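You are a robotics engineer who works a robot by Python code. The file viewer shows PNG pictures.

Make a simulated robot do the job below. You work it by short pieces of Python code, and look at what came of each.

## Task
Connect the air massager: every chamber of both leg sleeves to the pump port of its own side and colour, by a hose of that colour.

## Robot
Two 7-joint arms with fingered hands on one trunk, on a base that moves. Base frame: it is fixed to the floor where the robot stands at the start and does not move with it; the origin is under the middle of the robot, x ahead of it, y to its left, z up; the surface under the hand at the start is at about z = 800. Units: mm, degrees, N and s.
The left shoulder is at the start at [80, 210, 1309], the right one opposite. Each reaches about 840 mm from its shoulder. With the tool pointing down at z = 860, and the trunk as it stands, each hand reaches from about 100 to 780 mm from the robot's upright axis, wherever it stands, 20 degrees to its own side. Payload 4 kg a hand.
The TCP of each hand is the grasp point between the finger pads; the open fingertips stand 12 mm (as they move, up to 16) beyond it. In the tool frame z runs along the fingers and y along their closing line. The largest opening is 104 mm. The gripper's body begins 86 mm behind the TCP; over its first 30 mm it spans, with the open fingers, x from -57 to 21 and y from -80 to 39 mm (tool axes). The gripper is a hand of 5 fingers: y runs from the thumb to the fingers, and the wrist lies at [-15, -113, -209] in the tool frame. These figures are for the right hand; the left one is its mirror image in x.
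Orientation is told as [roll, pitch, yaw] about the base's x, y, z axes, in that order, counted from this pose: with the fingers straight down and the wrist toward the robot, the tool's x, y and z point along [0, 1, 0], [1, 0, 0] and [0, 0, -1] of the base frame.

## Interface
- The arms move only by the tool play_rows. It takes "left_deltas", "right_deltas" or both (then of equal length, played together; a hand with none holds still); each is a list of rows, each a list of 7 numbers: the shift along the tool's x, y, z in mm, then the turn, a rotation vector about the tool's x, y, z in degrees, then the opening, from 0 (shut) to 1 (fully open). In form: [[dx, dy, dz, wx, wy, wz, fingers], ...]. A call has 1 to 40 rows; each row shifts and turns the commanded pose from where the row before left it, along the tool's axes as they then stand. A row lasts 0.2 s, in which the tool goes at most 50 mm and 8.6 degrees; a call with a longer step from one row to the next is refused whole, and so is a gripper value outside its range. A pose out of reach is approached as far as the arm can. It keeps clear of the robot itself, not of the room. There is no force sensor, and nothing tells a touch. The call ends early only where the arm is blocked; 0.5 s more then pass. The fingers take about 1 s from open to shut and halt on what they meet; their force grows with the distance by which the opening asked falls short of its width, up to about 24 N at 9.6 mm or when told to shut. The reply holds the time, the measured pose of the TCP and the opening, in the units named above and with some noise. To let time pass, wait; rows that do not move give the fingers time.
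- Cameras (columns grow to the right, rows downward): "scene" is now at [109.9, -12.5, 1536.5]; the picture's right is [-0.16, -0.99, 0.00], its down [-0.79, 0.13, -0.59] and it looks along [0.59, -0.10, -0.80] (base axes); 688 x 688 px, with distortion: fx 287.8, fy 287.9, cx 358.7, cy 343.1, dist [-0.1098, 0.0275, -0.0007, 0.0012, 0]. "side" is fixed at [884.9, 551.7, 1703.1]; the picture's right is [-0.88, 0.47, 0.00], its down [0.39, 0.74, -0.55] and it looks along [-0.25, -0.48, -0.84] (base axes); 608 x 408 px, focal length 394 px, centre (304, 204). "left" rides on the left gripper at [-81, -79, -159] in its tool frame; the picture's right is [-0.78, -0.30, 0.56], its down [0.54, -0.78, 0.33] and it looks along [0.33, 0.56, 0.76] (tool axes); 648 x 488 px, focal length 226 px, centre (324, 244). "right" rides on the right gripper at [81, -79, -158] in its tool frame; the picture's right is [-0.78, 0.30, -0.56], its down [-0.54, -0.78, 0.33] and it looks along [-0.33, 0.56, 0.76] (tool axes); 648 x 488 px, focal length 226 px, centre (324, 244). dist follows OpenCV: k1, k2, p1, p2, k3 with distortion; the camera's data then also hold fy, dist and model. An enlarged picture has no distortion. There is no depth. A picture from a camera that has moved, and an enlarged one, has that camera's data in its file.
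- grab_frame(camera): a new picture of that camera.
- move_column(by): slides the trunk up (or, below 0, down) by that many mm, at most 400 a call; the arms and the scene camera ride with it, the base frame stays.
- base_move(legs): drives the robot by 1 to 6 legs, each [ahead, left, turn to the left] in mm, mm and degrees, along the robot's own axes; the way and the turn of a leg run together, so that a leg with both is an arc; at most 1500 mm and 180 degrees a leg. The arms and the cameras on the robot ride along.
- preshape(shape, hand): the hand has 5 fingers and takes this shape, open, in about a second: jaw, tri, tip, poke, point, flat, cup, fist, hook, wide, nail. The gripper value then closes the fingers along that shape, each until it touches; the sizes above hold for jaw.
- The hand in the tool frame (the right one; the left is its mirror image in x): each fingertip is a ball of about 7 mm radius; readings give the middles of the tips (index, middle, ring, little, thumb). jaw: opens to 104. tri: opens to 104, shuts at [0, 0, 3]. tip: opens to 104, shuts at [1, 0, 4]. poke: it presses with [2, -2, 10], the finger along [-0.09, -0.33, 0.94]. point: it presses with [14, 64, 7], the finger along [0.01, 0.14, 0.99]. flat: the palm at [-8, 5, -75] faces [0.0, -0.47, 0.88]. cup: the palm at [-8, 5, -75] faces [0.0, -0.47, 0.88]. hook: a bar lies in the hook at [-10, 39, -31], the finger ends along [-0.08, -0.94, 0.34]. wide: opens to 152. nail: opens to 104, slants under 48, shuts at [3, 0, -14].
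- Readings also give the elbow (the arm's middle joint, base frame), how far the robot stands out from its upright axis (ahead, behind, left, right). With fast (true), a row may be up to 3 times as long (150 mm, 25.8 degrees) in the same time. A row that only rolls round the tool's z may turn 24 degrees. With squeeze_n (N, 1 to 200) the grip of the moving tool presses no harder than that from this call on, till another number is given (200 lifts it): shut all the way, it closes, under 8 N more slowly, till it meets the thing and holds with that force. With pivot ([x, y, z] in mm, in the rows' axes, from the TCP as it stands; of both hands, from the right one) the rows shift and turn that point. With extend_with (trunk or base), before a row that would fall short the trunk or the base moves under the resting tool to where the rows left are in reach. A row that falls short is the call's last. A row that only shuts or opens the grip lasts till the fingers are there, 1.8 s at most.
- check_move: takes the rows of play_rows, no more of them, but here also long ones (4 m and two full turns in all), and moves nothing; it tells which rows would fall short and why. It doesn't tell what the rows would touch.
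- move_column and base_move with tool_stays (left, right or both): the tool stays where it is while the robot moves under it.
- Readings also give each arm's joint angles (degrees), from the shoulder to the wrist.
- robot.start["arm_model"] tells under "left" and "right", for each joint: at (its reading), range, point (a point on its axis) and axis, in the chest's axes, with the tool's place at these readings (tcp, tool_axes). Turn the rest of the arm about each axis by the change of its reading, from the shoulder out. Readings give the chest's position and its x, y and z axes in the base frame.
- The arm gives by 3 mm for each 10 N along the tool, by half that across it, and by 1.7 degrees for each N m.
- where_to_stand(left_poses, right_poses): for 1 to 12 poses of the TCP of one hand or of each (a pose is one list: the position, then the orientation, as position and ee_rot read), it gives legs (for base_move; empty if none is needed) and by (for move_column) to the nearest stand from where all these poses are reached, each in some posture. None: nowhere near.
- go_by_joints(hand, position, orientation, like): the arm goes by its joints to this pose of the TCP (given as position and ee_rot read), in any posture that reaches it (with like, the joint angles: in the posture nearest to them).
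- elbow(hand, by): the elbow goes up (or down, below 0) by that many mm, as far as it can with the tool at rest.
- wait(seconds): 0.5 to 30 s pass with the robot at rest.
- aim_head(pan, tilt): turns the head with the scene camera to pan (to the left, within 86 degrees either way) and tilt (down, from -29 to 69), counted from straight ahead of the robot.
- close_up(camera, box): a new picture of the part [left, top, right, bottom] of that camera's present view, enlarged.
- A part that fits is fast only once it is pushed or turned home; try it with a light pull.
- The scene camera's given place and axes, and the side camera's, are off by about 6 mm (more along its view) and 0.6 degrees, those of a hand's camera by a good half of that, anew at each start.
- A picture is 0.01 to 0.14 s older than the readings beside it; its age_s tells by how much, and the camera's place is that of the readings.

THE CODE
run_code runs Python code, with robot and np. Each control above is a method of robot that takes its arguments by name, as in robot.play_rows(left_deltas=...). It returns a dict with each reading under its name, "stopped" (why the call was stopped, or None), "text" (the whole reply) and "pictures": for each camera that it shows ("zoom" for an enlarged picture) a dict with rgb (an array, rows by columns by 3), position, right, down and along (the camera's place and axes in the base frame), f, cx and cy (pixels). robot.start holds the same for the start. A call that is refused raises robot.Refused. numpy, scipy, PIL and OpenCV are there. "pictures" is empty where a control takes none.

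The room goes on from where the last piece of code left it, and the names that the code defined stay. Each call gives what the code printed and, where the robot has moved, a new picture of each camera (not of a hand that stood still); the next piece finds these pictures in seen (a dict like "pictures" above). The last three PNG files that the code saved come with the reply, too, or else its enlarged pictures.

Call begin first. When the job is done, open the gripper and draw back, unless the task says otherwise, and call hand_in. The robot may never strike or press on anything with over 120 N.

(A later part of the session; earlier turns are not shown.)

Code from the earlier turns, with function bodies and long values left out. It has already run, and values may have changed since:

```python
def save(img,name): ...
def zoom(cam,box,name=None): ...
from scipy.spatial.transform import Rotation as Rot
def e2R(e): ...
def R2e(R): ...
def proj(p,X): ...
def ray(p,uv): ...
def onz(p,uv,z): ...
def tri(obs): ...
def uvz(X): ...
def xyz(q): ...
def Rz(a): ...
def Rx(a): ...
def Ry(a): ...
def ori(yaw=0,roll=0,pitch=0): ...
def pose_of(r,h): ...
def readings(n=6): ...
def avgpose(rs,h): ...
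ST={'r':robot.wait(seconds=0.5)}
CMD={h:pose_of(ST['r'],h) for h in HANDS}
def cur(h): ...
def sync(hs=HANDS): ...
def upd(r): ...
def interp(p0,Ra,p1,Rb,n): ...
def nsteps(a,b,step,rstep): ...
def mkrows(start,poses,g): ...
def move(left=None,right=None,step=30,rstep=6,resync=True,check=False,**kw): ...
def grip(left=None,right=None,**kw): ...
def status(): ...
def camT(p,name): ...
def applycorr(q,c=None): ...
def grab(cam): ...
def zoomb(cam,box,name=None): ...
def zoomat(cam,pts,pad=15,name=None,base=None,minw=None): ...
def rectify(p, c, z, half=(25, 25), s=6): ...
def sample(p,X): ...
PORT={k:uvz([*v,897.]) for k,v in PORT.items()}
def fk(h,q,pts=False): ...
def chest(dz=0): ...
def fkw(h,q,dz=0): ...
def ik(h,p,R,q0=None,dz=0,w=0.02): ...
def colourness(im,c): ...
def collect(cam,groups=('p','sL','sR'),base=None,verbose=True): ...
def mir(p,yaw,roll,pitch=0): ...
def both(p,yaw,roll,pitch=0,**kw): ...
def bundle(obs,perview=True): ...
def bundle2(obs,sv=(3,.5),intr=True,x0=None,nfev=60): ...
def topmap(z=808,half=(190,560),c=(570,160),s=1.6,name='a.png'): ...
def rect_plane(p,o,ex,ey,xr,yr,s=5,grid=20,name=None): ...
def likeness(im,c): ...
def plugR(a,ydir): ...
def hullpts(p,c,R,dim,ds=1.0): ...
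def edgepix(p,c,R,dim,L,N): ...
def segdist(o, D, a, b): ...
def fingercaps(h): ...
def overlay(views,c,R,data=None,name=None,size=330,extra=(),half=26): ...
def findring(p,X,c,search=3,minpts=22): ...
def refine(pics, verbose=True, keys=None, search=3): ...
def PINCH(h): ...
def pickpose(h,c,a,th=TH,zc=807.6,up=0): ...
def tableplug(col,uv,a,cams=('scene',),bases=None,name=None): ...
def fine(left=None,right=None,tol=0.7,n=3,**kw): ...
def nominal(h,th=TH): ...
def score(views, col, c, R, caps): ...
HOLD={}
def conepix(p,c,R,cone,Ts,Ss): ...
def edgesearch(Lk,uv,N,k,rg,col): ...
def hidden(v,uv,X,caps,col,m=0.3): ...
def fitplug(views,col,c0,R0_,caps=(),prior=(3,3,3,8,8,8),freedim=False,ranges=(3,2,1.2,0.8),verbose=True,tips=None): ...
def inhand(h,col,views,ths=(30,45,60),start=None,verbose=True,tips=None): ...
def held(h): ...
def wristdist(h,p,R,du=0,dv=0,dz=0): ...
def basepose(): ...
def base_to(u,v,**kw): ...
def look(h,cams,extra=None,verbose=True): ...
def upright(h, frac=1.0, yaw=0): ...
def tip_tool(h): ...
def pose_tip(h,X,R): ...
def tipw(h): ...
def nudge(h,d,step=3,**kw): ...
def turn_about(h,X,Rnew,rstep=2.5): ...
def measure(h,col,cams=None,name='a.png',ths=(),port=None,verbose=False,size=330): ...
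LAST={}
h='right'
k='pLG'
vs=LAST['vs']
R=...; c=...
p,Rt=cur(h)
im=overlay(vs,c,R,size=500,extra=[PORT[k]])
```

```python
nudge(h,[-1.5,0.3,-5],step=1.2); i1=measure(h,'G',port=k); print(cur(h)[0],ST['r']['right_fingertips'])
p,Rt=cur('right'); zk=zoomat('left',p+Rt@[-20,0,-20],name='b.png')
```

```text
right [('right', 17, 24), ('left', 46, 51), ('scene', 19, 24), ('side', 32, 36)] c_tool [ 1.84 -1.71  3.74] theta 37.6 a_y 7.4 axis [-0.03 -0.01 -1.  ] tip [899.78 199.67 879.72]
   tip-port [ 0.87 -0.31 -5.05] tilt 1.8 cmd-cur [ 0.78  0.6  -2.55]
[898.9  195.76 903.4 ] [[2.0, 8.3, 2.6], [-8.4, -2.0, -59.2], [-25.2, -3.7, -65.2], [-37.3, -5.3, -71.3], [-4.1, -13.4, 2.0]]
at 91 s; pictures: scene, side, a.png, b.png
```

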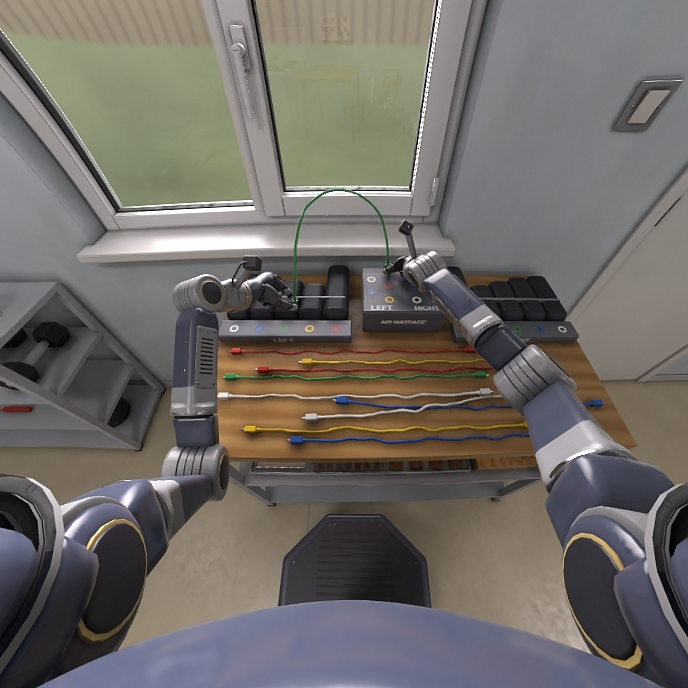

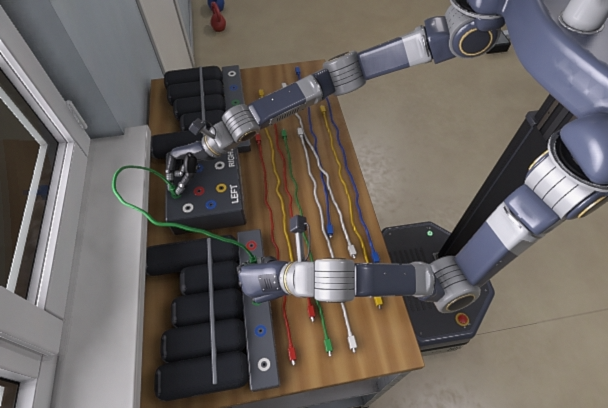

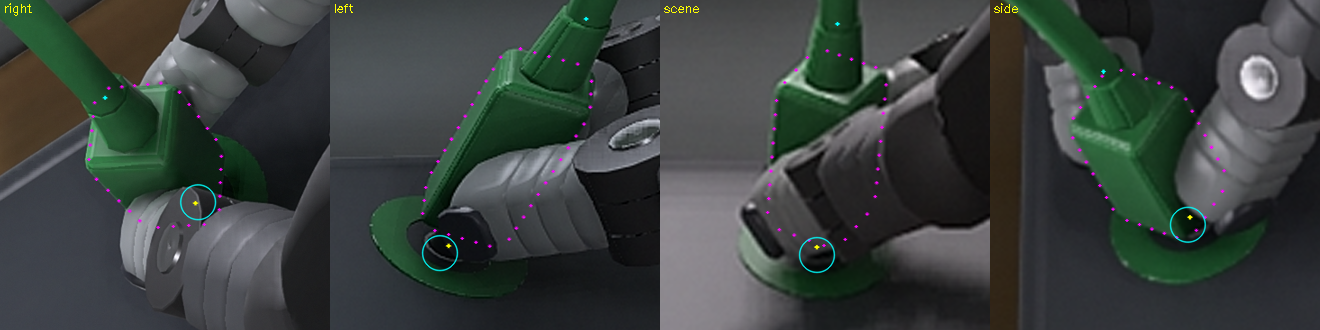

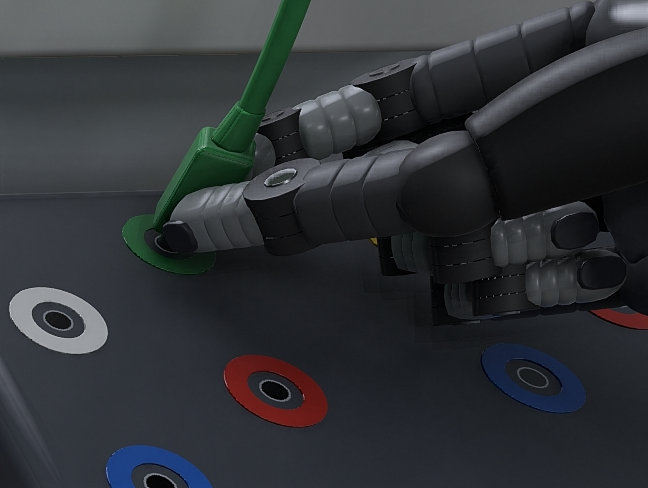

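```python
nudge(h,[-1.2,-0.3,0],step=1.2); nudge(h,[0,0,-4],step=1.0); i1=measure(h,'G',port=k); print(cur(h)[0],R2e(cur(h)[1]),R2e(CMD[h][1]),ST['r']['right_fingertips'])
p,Rt=cur('right'); zk=zoomat('left',p+Rt@[-20,0,-20],name='b.png')
```

```text
right [('right', 10, 15), ('left', 43, 47), ('scene', 15, 20), ('side', 27, 34)] c_tool [ 0.85 -3.55  3.78] theta 42.2 a_y 15.3 axis [ 0.13 -0.05 -0.99] tip [900.22 199.35 878.94]
   tip-port [ 1.31 -0.62 -5.82] tilt 8.1 cmd-cur [ 1.03  0.67 -6.05]
[897.45 195.39 902.9 ] [ 51.2   8.1 -44.2] [ 50.6   8.3 -44.5] [[2.4, 7.7, 2.6], [-8.4, -2.0, -59.2], [-25.2, -3.7, -65.2], [-37.3, -5.3, -71.3], [-5.7, -13.4, 1.9]]
at 95 s; pictures: scene, side, a.png, b.png
```

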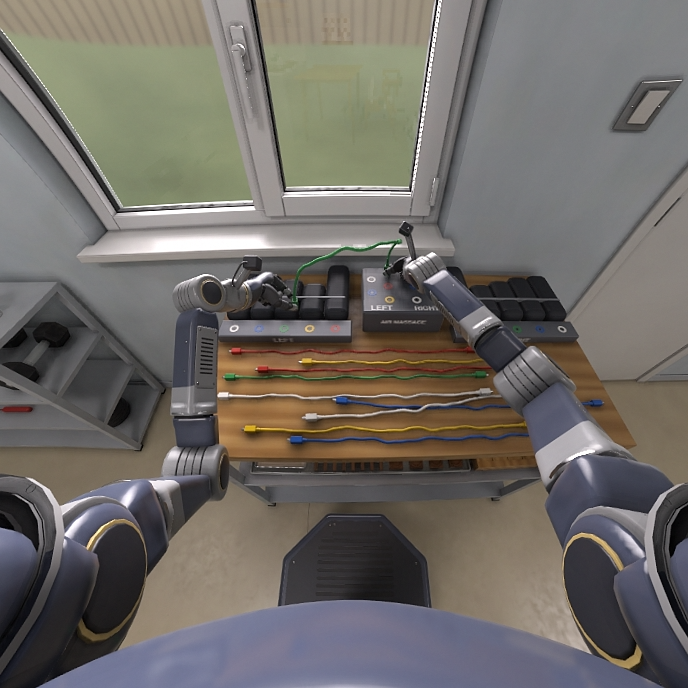

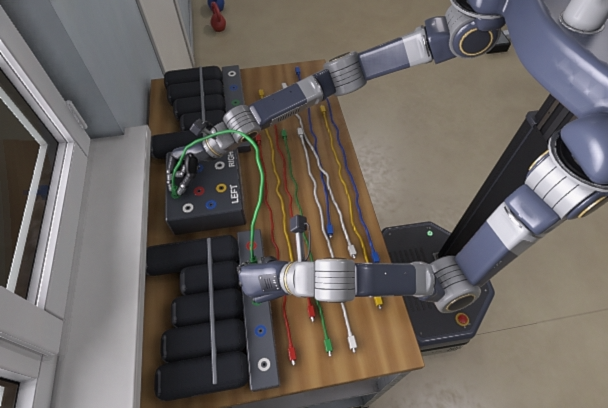

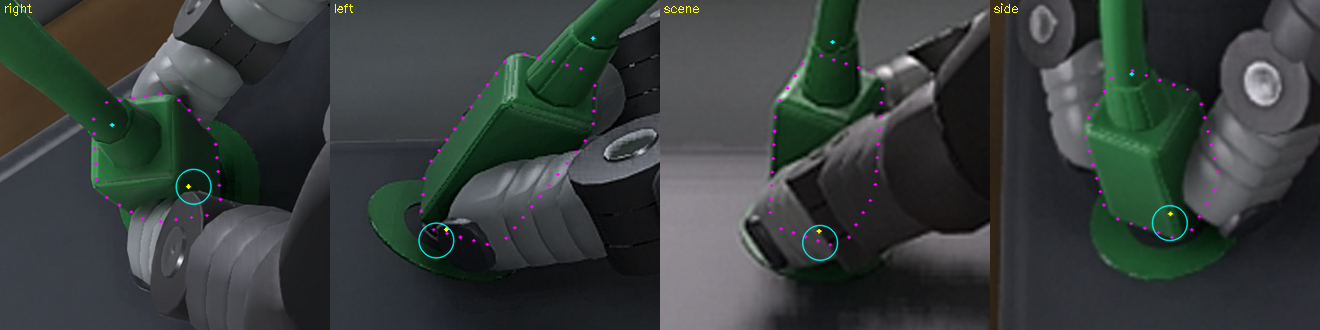

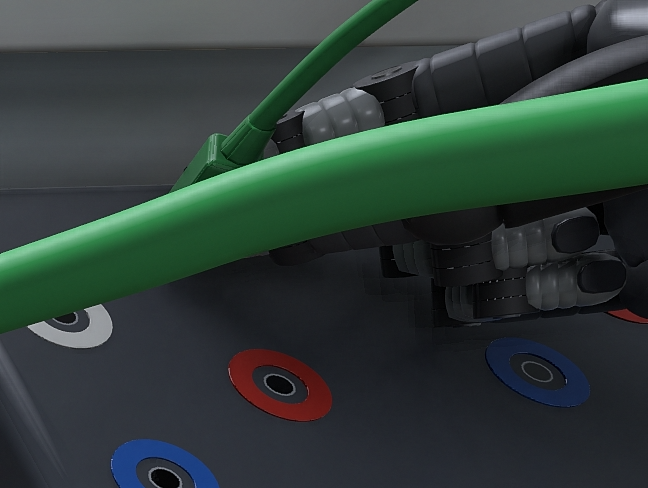

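```python
nudge(h,[0.7,0,6],step=1.5)
c,R=held(h); Rt=CMD[h][1]
Rn=Rot.from_rotvec(Rt[:,1]*np.radians(-12)).as_matrix()@Rt; print(R2e(Rn))
turn_about(h,c+(CMD[h][0]-cur(h)[0]),Rn); i1=measure(h,'G',port=k)
nudge(h,[0,0,-4],step=1.0); i2=measure(h,'G',port=k); print(cur(h)[0],R2e(cur(h)[1]),R2e(CMD[h][1]),ST['r']['right_fingertips'])
save(np.concatenate([i1,i2],0),'a.png')
```

```text
[ 38.6   8.3 -44.5]
right [('right', 10, 15), ('left', 41, 45), ('scene', 9, 13), ('side', 28, 34)] c_tool [ 1.19 -3.08  3.33] theta 50.9 a_y 11.6 axis [ 0.04 -0.05 -1.  ] tip [900.01 199.71 878.95]
   tip-port [ 1.1  -0.27 -5.82] tilt 3.6 cmd-cur [ 0.21 -0.02  0.22]
right [('right', 13, 15), ('left', 44, 48), ('scene', 9, 14), ('side', 26, 32)] c_tool [ 2.17 -2.66  3.37] theta 48.8 a_y 11.8 axis [ 0.02 -0.08 -1.  ] tip [900.   199.57 878.99]
   tip-port [ 1.1  -0.41 -5.78] tilt 4.7 cmd-cur [ 0.74 -0.37 -3.28]
[898.82 196.68 902.8 ] [ 38.9   7.8 -44.3] [ 38.6   8.3 -44.5] [[2.4, 7.7, 2.6], [-8.4, -2.0, -59.2], [-25.2, -3.7, -65.2], [-37.3, -5.3, -71.3], [-4.9, -14.1, 1.9]]
at 99 s; pictures: scene, right, side, a.png
```

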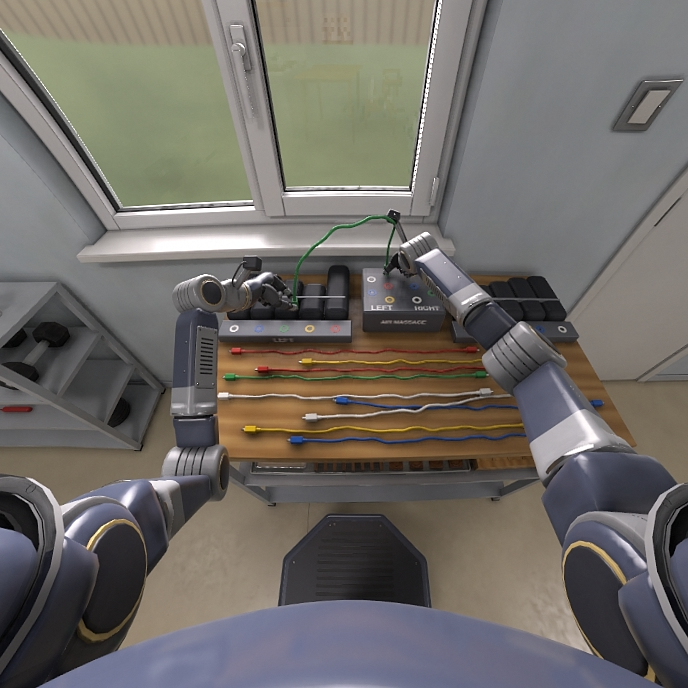

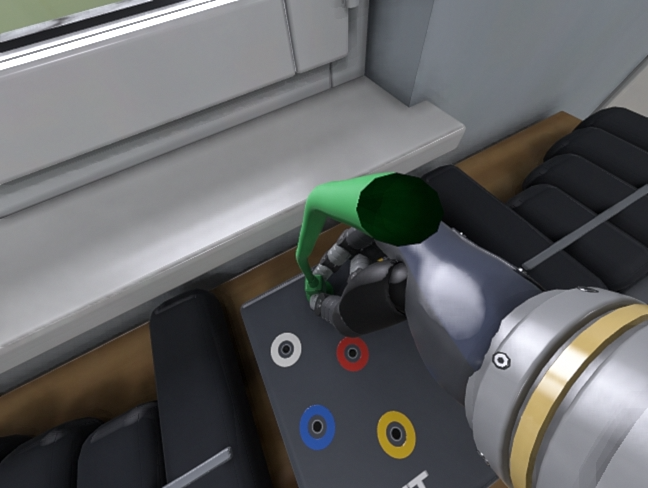

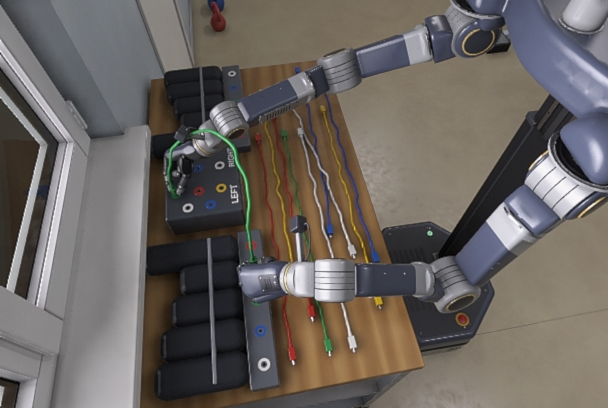

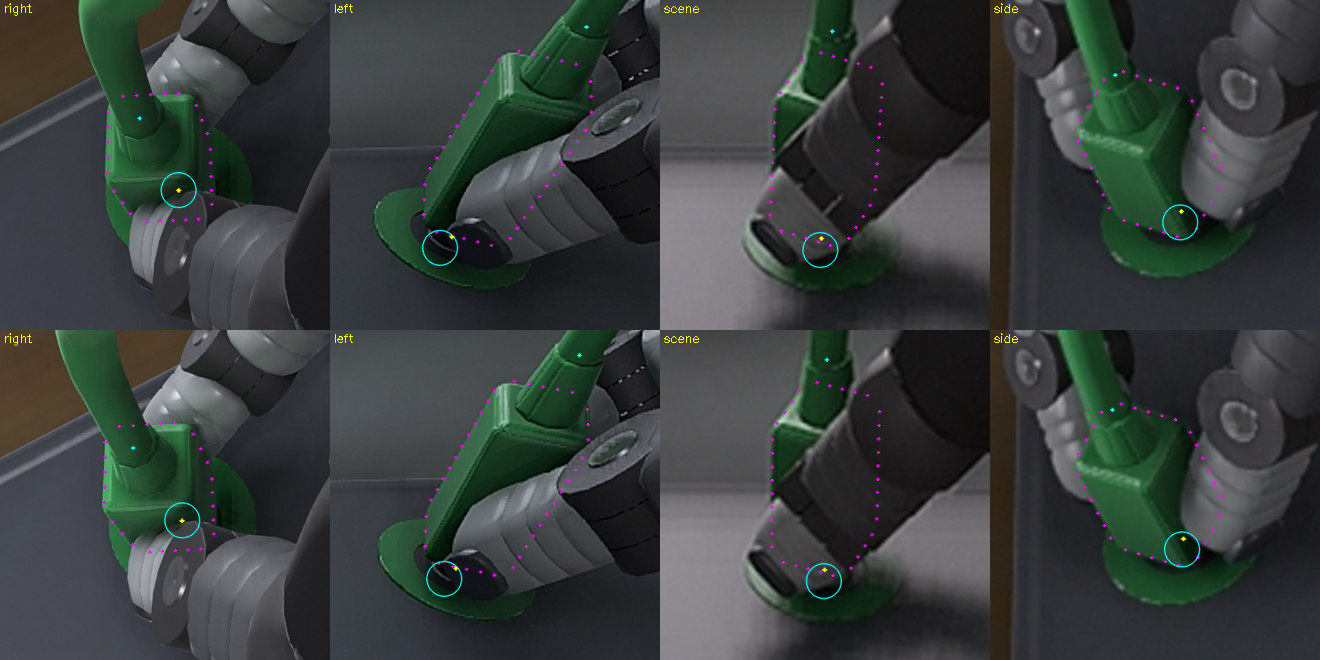

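```python
ims=[]
nudge(h,[-0.6,0.6,-2.5],step=1.0); ims.append(measure(h,'G',port=k)); print(cur(h)[0],R2e(cur(h)[1]),ST['r']['right_fingertips'])
nudge(h,[0,0,-2.5],step=1.0); ims.append(measure(h,'G',port=k)); print(cur(h)[0],R2e(cur(h)[1]),ST['r']['right_fingertips'])
save(np.concatenate(ims,0),'a.png')
```

```text
right [('right', 12, 14), ('left', 43, 48), ('scene', 8, 13), ('side', 28, 30)] c_tool [ 2.44 -2.51  3.18] theta 48.3 a_y 12.4 axis [ 0.03 -0.09 -1.  ] tip [900.25 199.24 878.82]
   tip-port [ 1.34 -0.74 -5.95] tilt 5.3 cmd-cur [ 0.14  0.23 -5.28]
[898.82 196.68 902.3 ] [ 39.    7.9 -44.2] [[2.4, 7.7, 2.6], [-8.4, -2.0, -59.2], [-25.2, -3.7, -65.2], [-37.3, -5.3, -71.3], [-3.9, -13.7, 1.1]]
right [('right', 23, 28), ('left', 18, 34), ('scene', 7, 13), ('side', 18, 38)] c_tool [ 0.75 -3.49  7.5 ] theta 54.5 a_y 4.2 axis [-0.    0.09 -1.  ] tip [900.27 205.31 871.28]
   tip-port [  1.36   5.34 -13.49] tilt 5.2 cmd-cur [-0.65  0.39 -4.48]
[899.6  196.51 899.  ] [ 39.1   7.9 -44.3] [[2.4, 7.7, 2.6], [-8.4, -2.0, -59.2], [-25.2, -3.7, -65.2], [-37.3, -5.3, -71.3], [-3.9, -13.7, 1.1]]
at 102 s; pictures: scene, right, side, a.png
```

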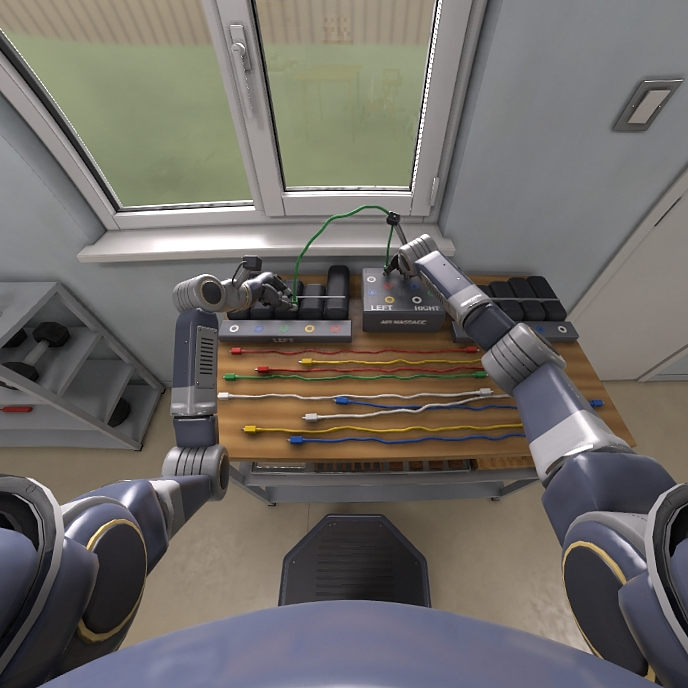

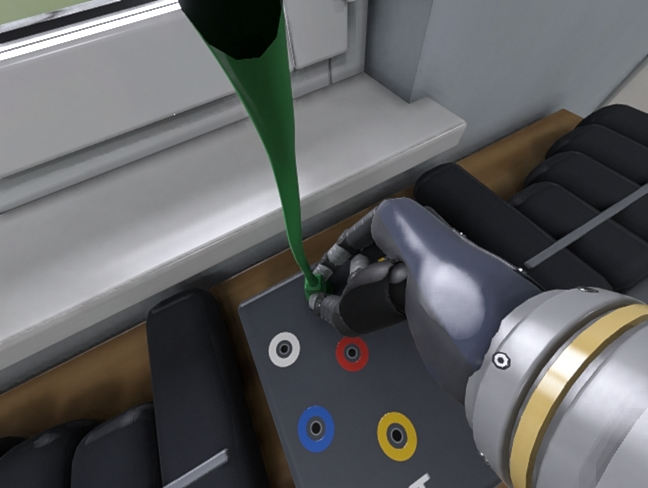

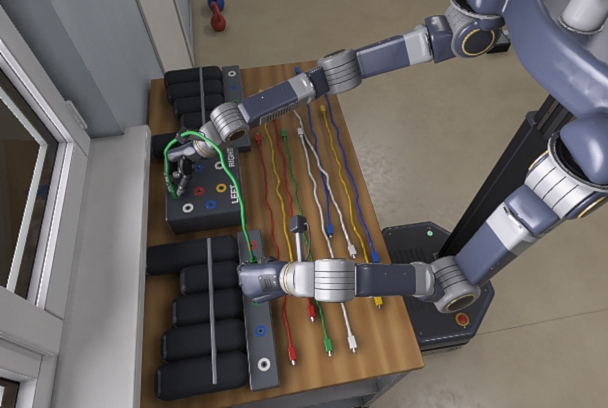

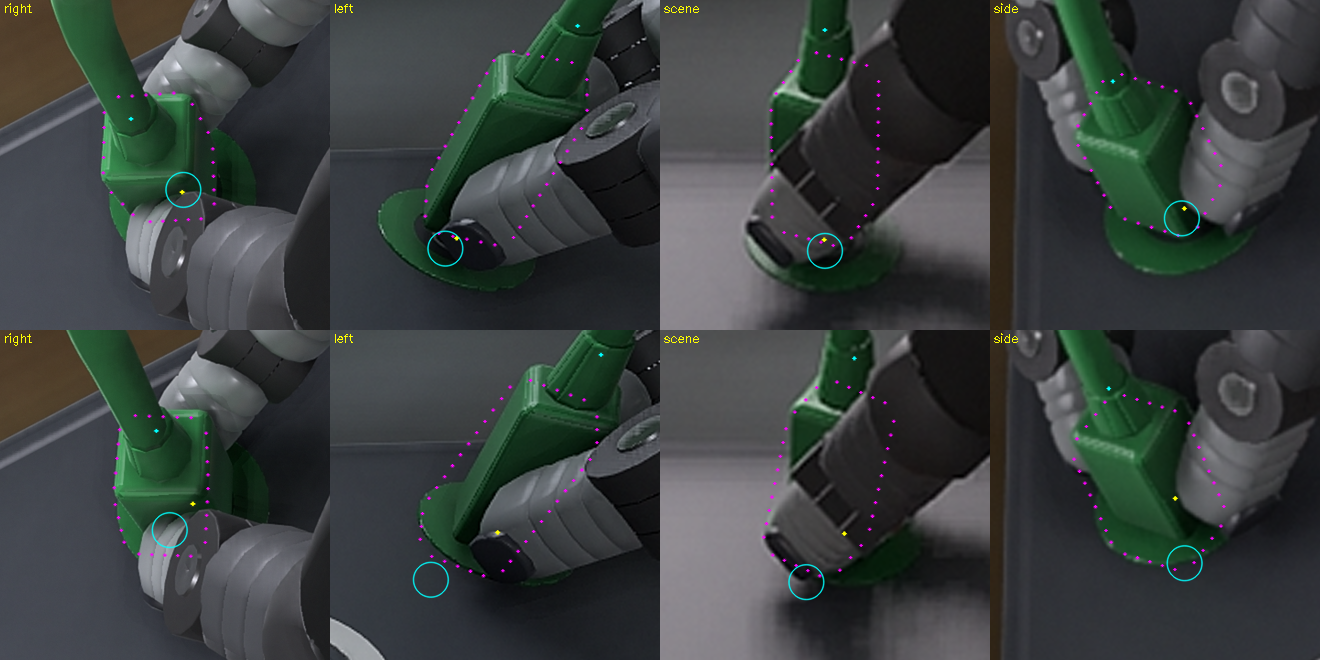

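```python
MASK=[]
_hidden=hidden
def hidden(v,uv,X,caps,col,m=0.3):
    bad=_hidden(v,uv,X,caps,col,m)
    D_=v['along']+np.outer((uv[:,0]-v['cx'])/v['f'],v['right'])+np.outer((uv[:,1]-v['cy'])/v['f'],v['down'])
    for k_,P_ in PORT.items():
        if k_[2]!=col: continue
        Y=v['position']+D_*((P_[2]-v['position'][2])/D_[:,2])[:,None]; r_=np.linalg.norm(Y-P_,axis=1); bad|=(r_<14.5)&(r_>4.5)
    return bad
vs=LAST['vs']
c,R,d=fitplug(vs,'G',PORT[k]+[0.5,0,13.5],plugR([0,0,-1],cur(h)[1][:,1]),fingercaps(h),prior=(3,2,2,15,5,5),ranges=(3,2,1.2,.8,.8))
p,Rt=cur(h); HOLD[h]=(Rt.T@(c-p),Rt.T@R); print(tipw(h)-PORT[k])
overlay(vs,c,R,size=380,extra=[PORT[k]],name='a.png')
```

```text
fit G c [899.03 201.38 897.59] axis [-0.06 -0.01 -1.  ] [('right', 4, 6), ('left', 34, 36), ('scene', 13, 14), ('side', 19, 20)] 
[ -1.29   1.17 -10.13]
at 102 s; pictures: a.png
```

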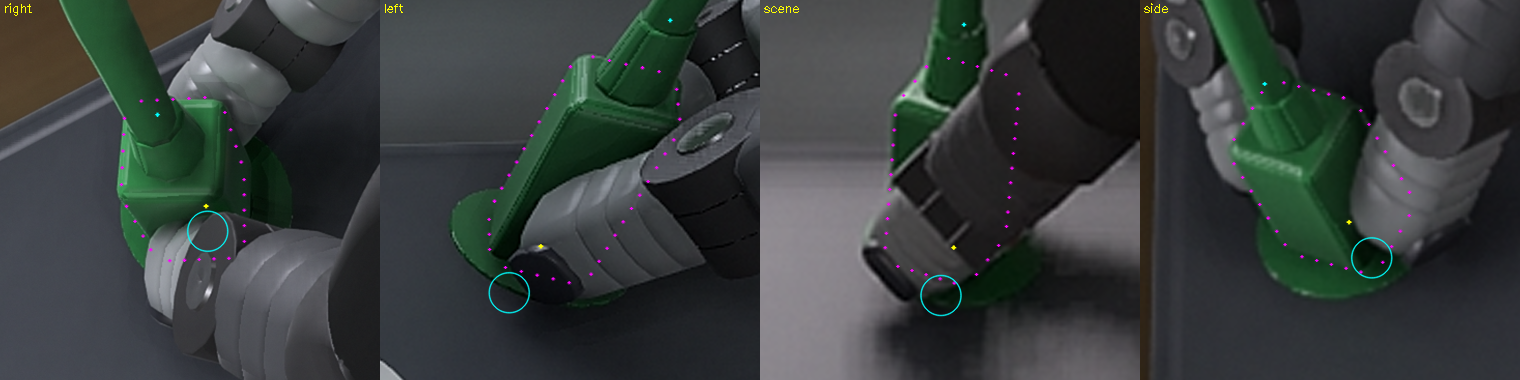

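```python
def seated(h,k,cams=None,size=300,caps=True,ydir=None):
    vs=look(h,cams or ('left' if h=='right' else 'right','scene','side'),verbose=False); LAST['vs']=vs
    c,R,d=fitplug(vs,k[2],PORT[k]+[0,0,14],plugR([0,0,-1],held(h)[1][:,1]),fingercaps(h) if caps else (),prior=(4,1.5,1.5,15,3,3),ranges=(4,3,2,1.2,.8,.8),verbose=False)
    p,Rt=cur(h); HOLD[h]=(Rt.T@(c-p),Rt.T@R); print(k,d,'tip-port',tipw(h)-PORT[k],'tilt',np.degrees(np.arccos(-R[2,0])).round(1),'cur z',cur(h)[0][2],'cmd-cur',CMD[h][0]-cur(h)[0])
    return overlay(vs,c,R,size=size,extra=[PORT[k]])
ims=[]
nudge(h,[0,0,-1.5],step=1.0); ims.append(seated(h,k))
nudge(h,[0,-0.5,9],step=1.5); ims.append(seated(h,k))
save(np.concatenate(ims,0),'a.png')
```

```text
pLG [('left', 35, 37), ('scene', 13, 14), ('side', 20, 21)] tip-port [ -1.36   1.24 -10.3 ] tilt 3.4 cur z 898.8 cmd-cur [-0.49  0.55 -5.78]
pLG [('left', 32, 37), ('scene', 12, 14), ('side', 21, 25)] tip-port [ -0.92   1.48 -10.85] tilt 5.3 cur z 900.6 cmd-cur [2.14 0.38 1.42]
at 105 s; pictures: scene, side, a.png
```

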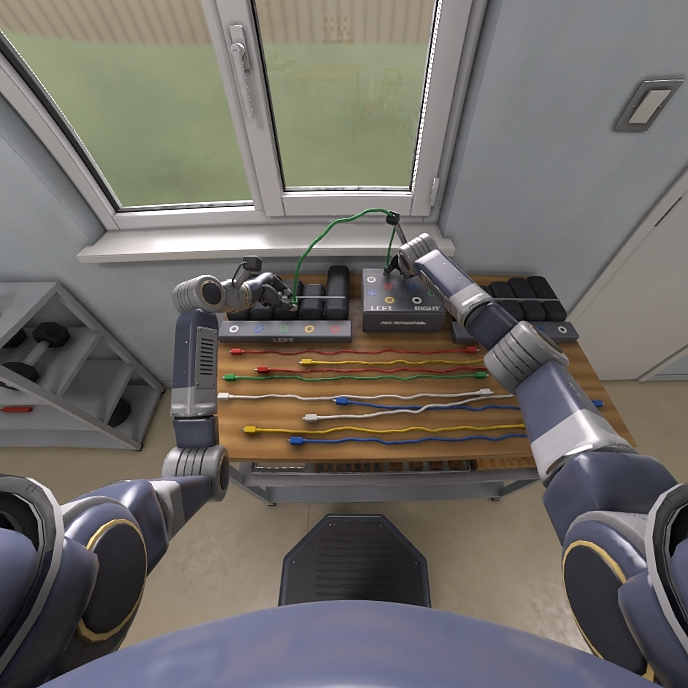

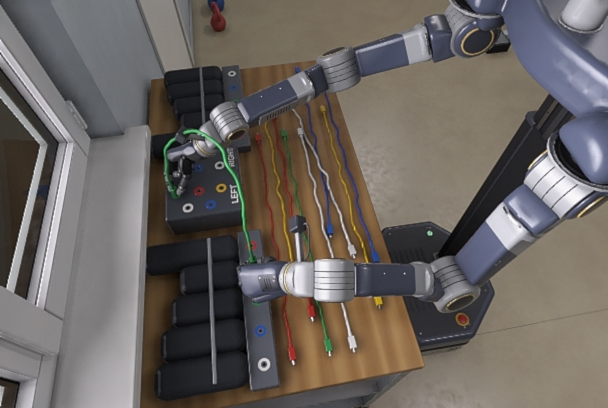

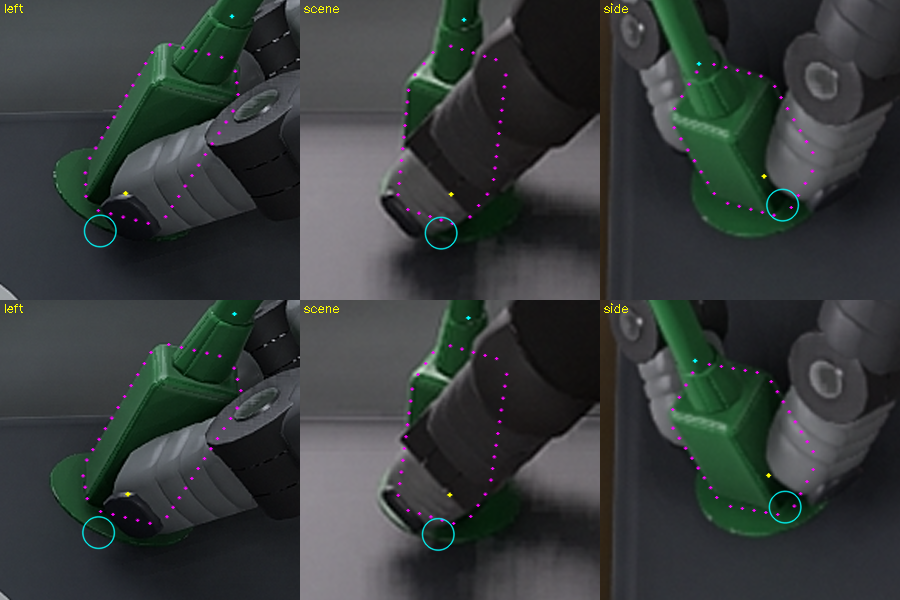

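```python
ims=[]
nudge(h,[-1.5,0,3],step=1.0); ims.append(seated(h,k))
nudge(h,[0,0,-3],step=1.5)
grip(right=0.25)
p,Rt=CMD[h]; hz=-Rt[:,2].copy(); hz[2]=0; hz/=np.linalg.norm(hz)
move(right=(p+hz*35+[0,0,12],Rt),step=6)
ims.append(seated(h,k,caps=False))
save(np.concatenate(ims,0),'a.png')
```

```text
pLG [('left', 35, 36), ('scene', 12, 14), ('side', 21, 23)] tip-port [-0.8   1.05 -9.98] tilt 3.3 cur z 900.7 cmd-cur [-0.86 -0.85  4.32]
off target right [ 0.26 -1.95 -2.42] 0.5
[]
pLG [('left', 34, 34), ('scene', 22, 24), ('side', 28, 29)] tip-port [-0.67  0.81 -9.81] tilt 3.2 cur z 911.6 cmd-cur [0. 0. 0.]
at 111 s; pictures: scene, right, side, a.png
```

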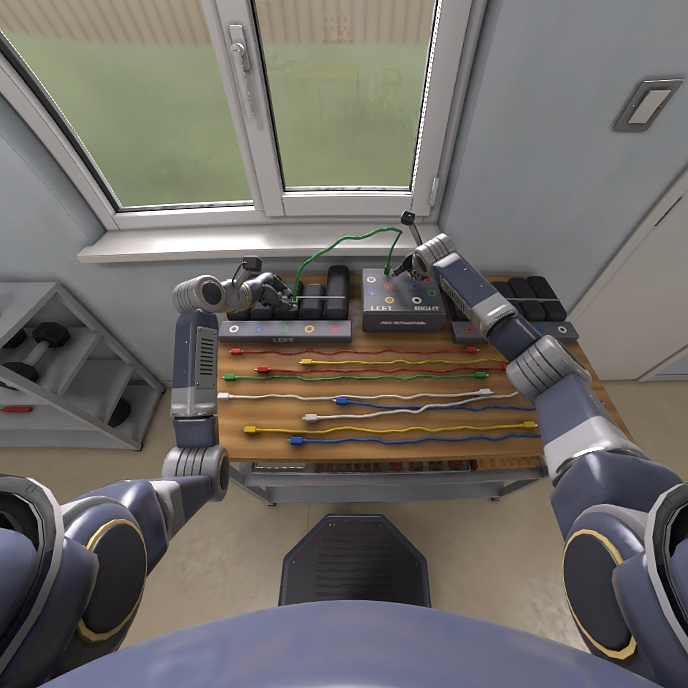

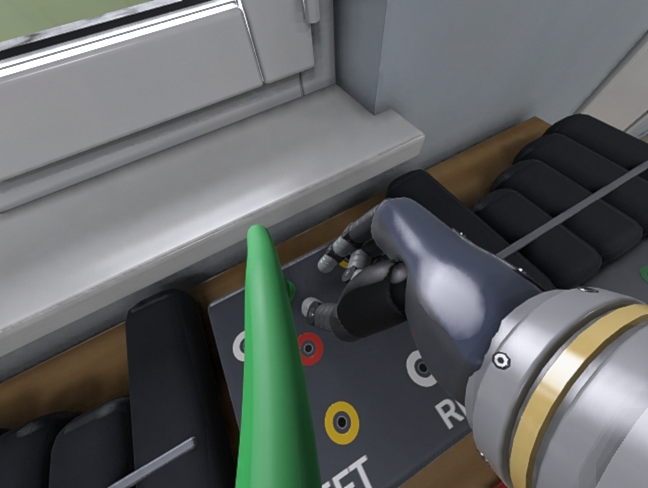

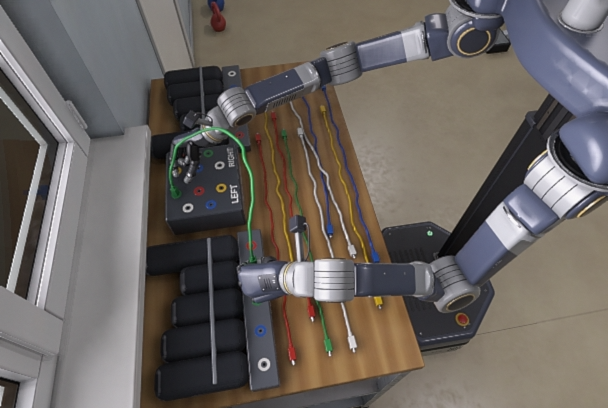

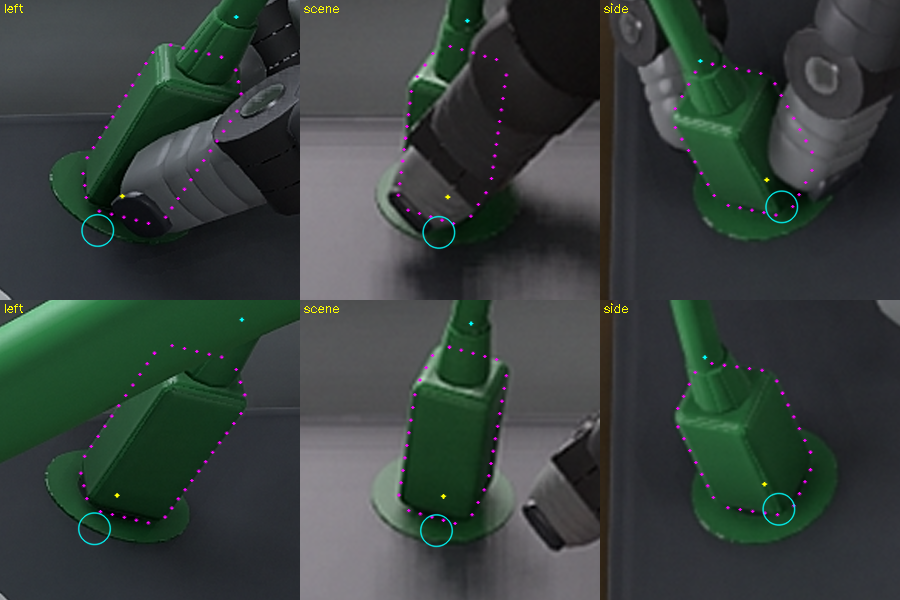

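```python
DONE={'pLG'}
move(right=((740,60,980),ori(-30,40)),step=20)
move(left=((730,486,900),ori(45,-38)),right=((660,200,900),ori(0,45)),step=15,rstep=5); status()
h='left';k='sLG'
i1=measure(h,'G',port=k,ths=(30,45,60)); print(ST['r']['left_fingertips'])
```

```text
off target right [ 0.8   3.04 -1.3 ] 0.2
[]
left [731.11 487.91 900.7 ] rpy [-38.3  -0.1  44.9] w 12.8 q [11.3, 24.2, -12.7, 92.5, -1.8, -65.3, 61.3] elbow [291.04 521.67 906.  ]
right [660.8  203.04 898.7 ] rpy [44.8 -0.1 -0. ] w 25.8 q [54.2, 45.6, -77.9, 90.7, 63.0, -45.8, 36.9] elbow [ 286.57 -104.04  976.  ]
chest [ 106.63  290.57 1188.  ] t 116.3
left [('left', 18, 22), ('right', 48, 52), ('scene', 13, 15), ('side', 18, 19)] c_tool [-0.38  0.02  4.71] theta 43.4 a_y -0.9 axis [-0.11  0.09 -0.99] tip [730.83 487.76 874.49]
   tip-port [ 1.19  1.26 44.33] tilt 8.3 cmd-cur [0. 0. 0.]
[[-1.1, 12.2, 2.5], [7.7, -2.6, -58.9], [25.8, -3.4, -66.0], [37.3, -4.7, -71.5], [0.3, -12.0, 2.0]]
at 116 s; pictures: scene, right, left, side, a.png
```

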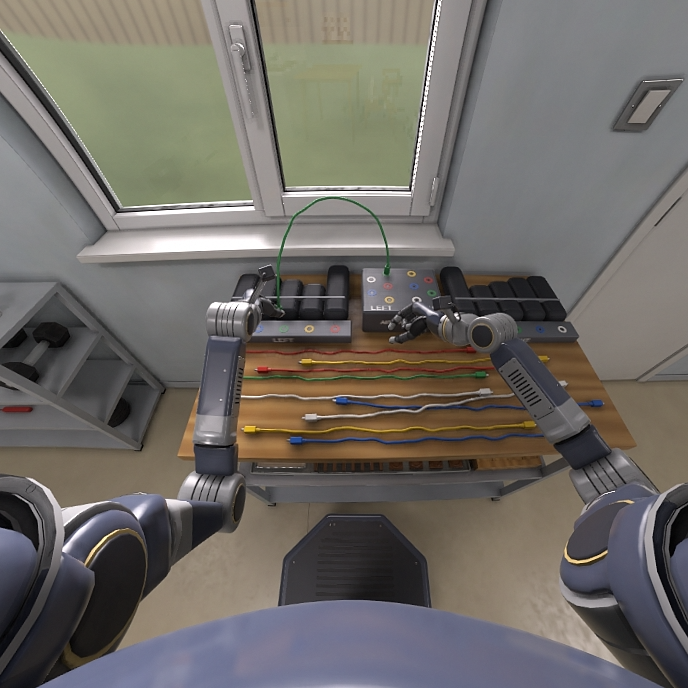

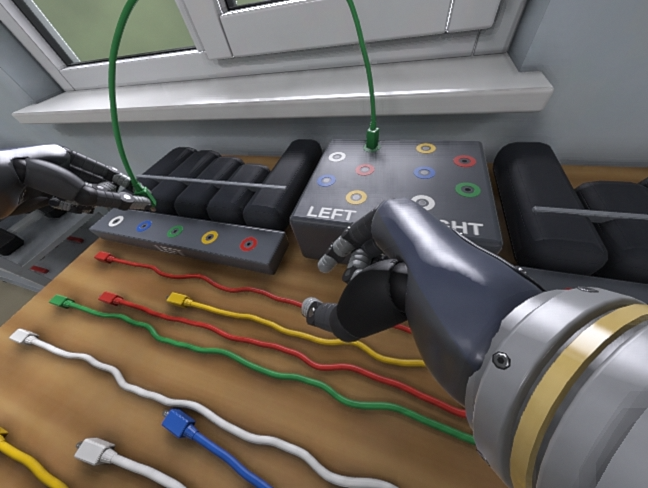

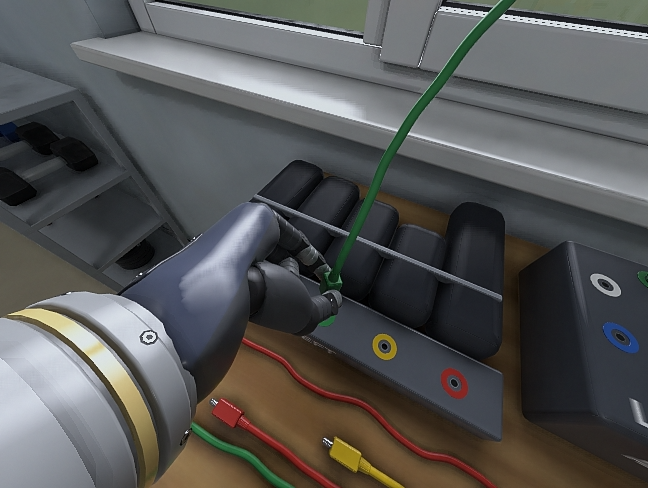

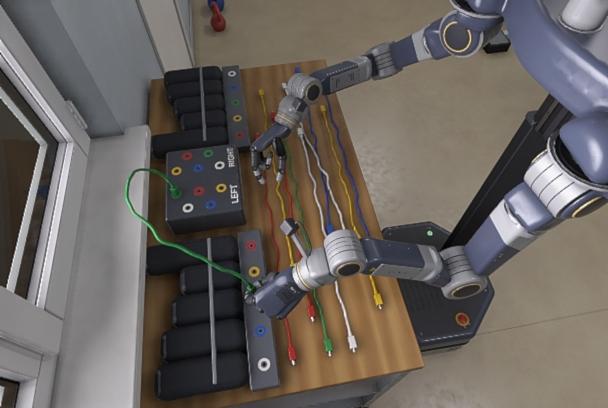

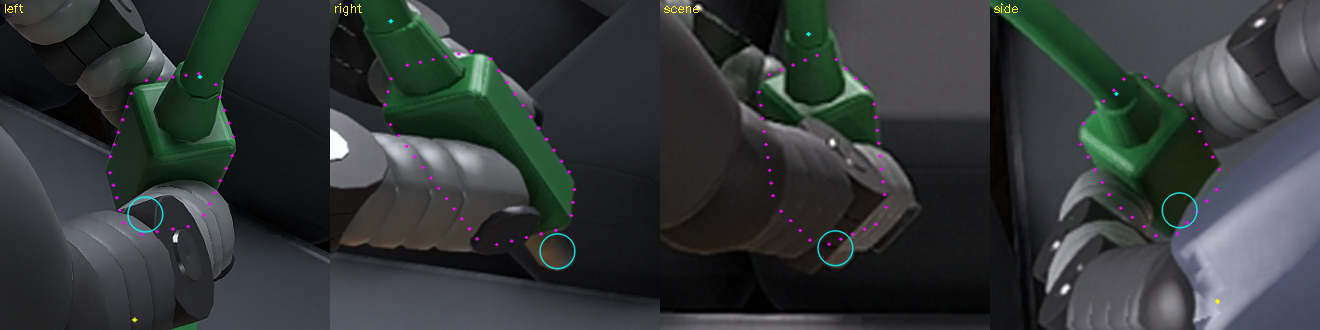

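```python
Rn=upright(h,0.85); print(R2e(Rn))
fine(left=pose_tip(h,PORT[k]+[0,0,10],Rn),step=6,rstep=3,n=1)
i1=measure(h,'G',port=k)
nudge(h,PORT[k]+[0,0,3]-tipw(h),step=2); i2=measure(h,'G',port=k)
save(np.concatenate([i1,i2],0),'a.png')
```

```text
[-45.34  -0.81  44.96]
left [('left', 22, 23), ('right', 47, 52), ('scene', 12, 20), ('side', 16, 16)] c_tool [-0.11  1.1   4.48] theta 43.6 a_y 0.8 axis [ 0.    0.04 -1.  ] tip [729.   487.31 838.35]
   tip-port [-0.63  0.82  8.2 ] tilt 2.0 cmd-cur [0. 0. 0.]
left [('left', 14, 18), ('right', 45, 47), ('scene', 12, 17), ('side', 17, 18)] c_tool [0.79 0.68 5.31] theta 43.6 a_y 0.7 axis [ 0.    0.03 -1.  ] tip [730.29 486.06 832.42]
   tip-port [ 0.65 -0.43  2.27] tilt 2.0 cmd-cur [-0.94  0.14 -0.5 ]
at 121 s; pictures: scene, left, side, a.png
```

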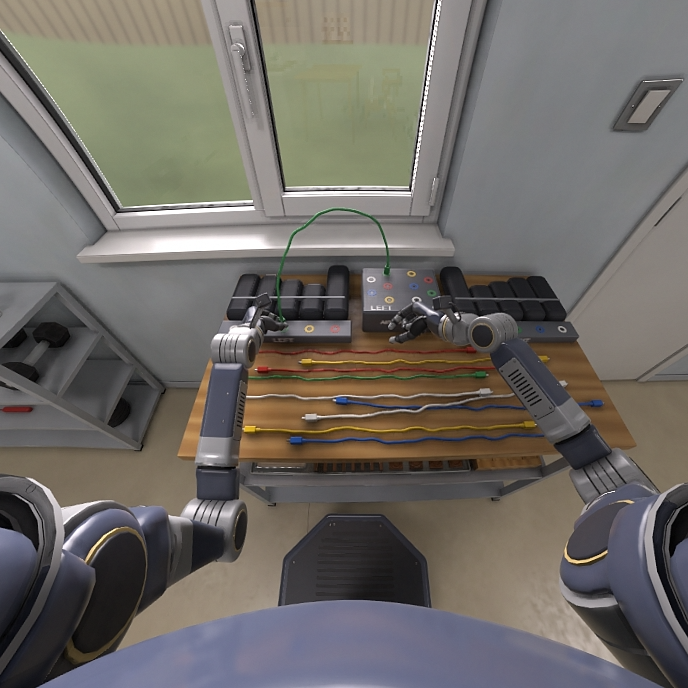

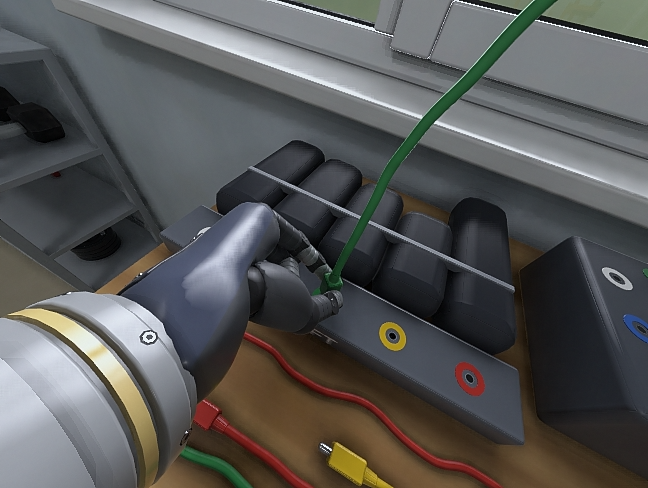

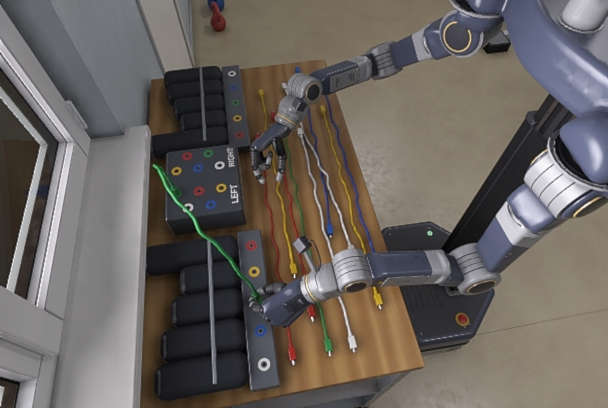

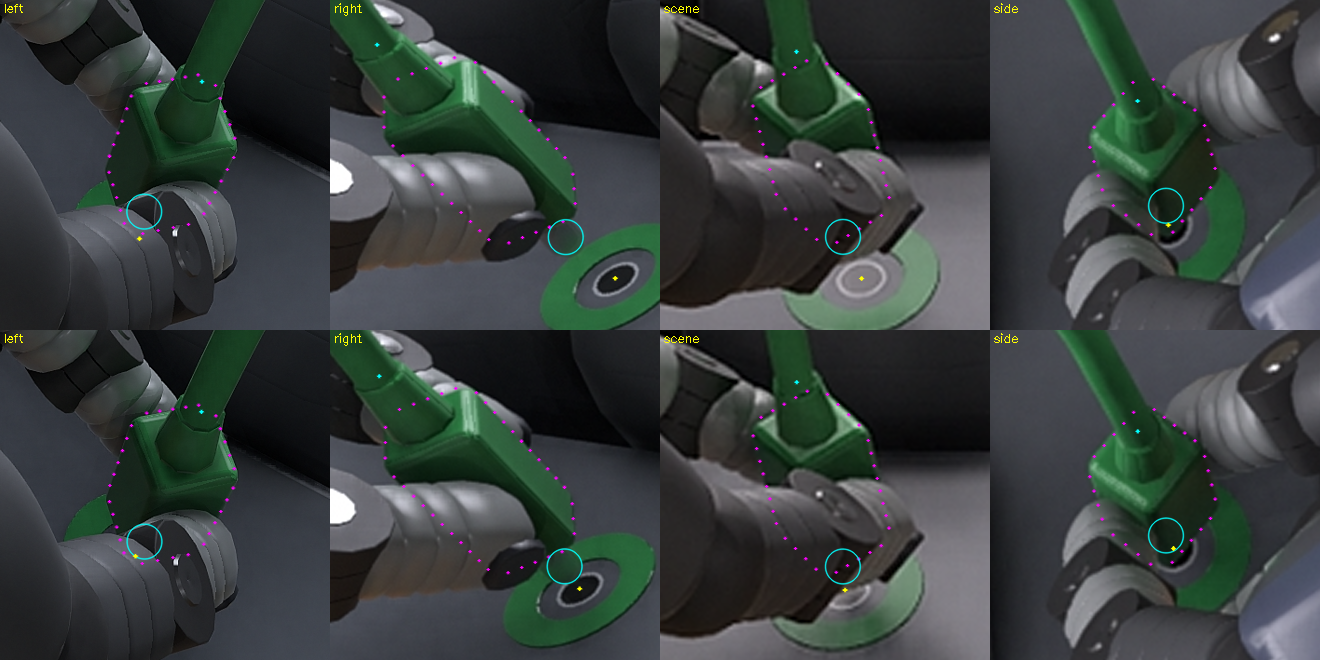

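```python
def push(h,k,limit=9.5,stp=1.5):
    # push down until the hand has gone the way that the plug still lacks
    need=(tipw(h)-PORT[k])[2]+10.0; z0=cur(h)[0][2]; log=[]; e0=(CMD[h][0]-cur(h)[0])[2]
    for i in range(14):
        nudge(h,[0,0,-stp],step=stp); e=(CMD[h][0]-cur(h)[0])[2]; log.append((round(z0-cur(h)[0][2],1),round(e,1)))
        if e<-limit or z0-cur(h)[0][2]>need+3.5: break
    print('need',round(need,1),'e0',round(e0,1),[(float(a),float(b)) for a,b in log])
nudge(h,[-0.6,0.4,-6.5],step=1.5); i1=measure(h,'G',port=k)
```

```text
left [('left', 13, 16), ('right', 41, 44), ('scene', 12, 18), ('side', 17, 17)] c_tool [-0.8   0.19  4.19] theta 44.1 a_y 1.4 axis [ 0.02  0.04 -1.  ] tip [730.   487.01 828.63]
   tip-port [ 0.36  0.52 -1.52] tilt 2.3 cmd-cur [-1.05 -0.98 -1.3 ]
at 123 s; pictures: scene, left, side, a.png
```

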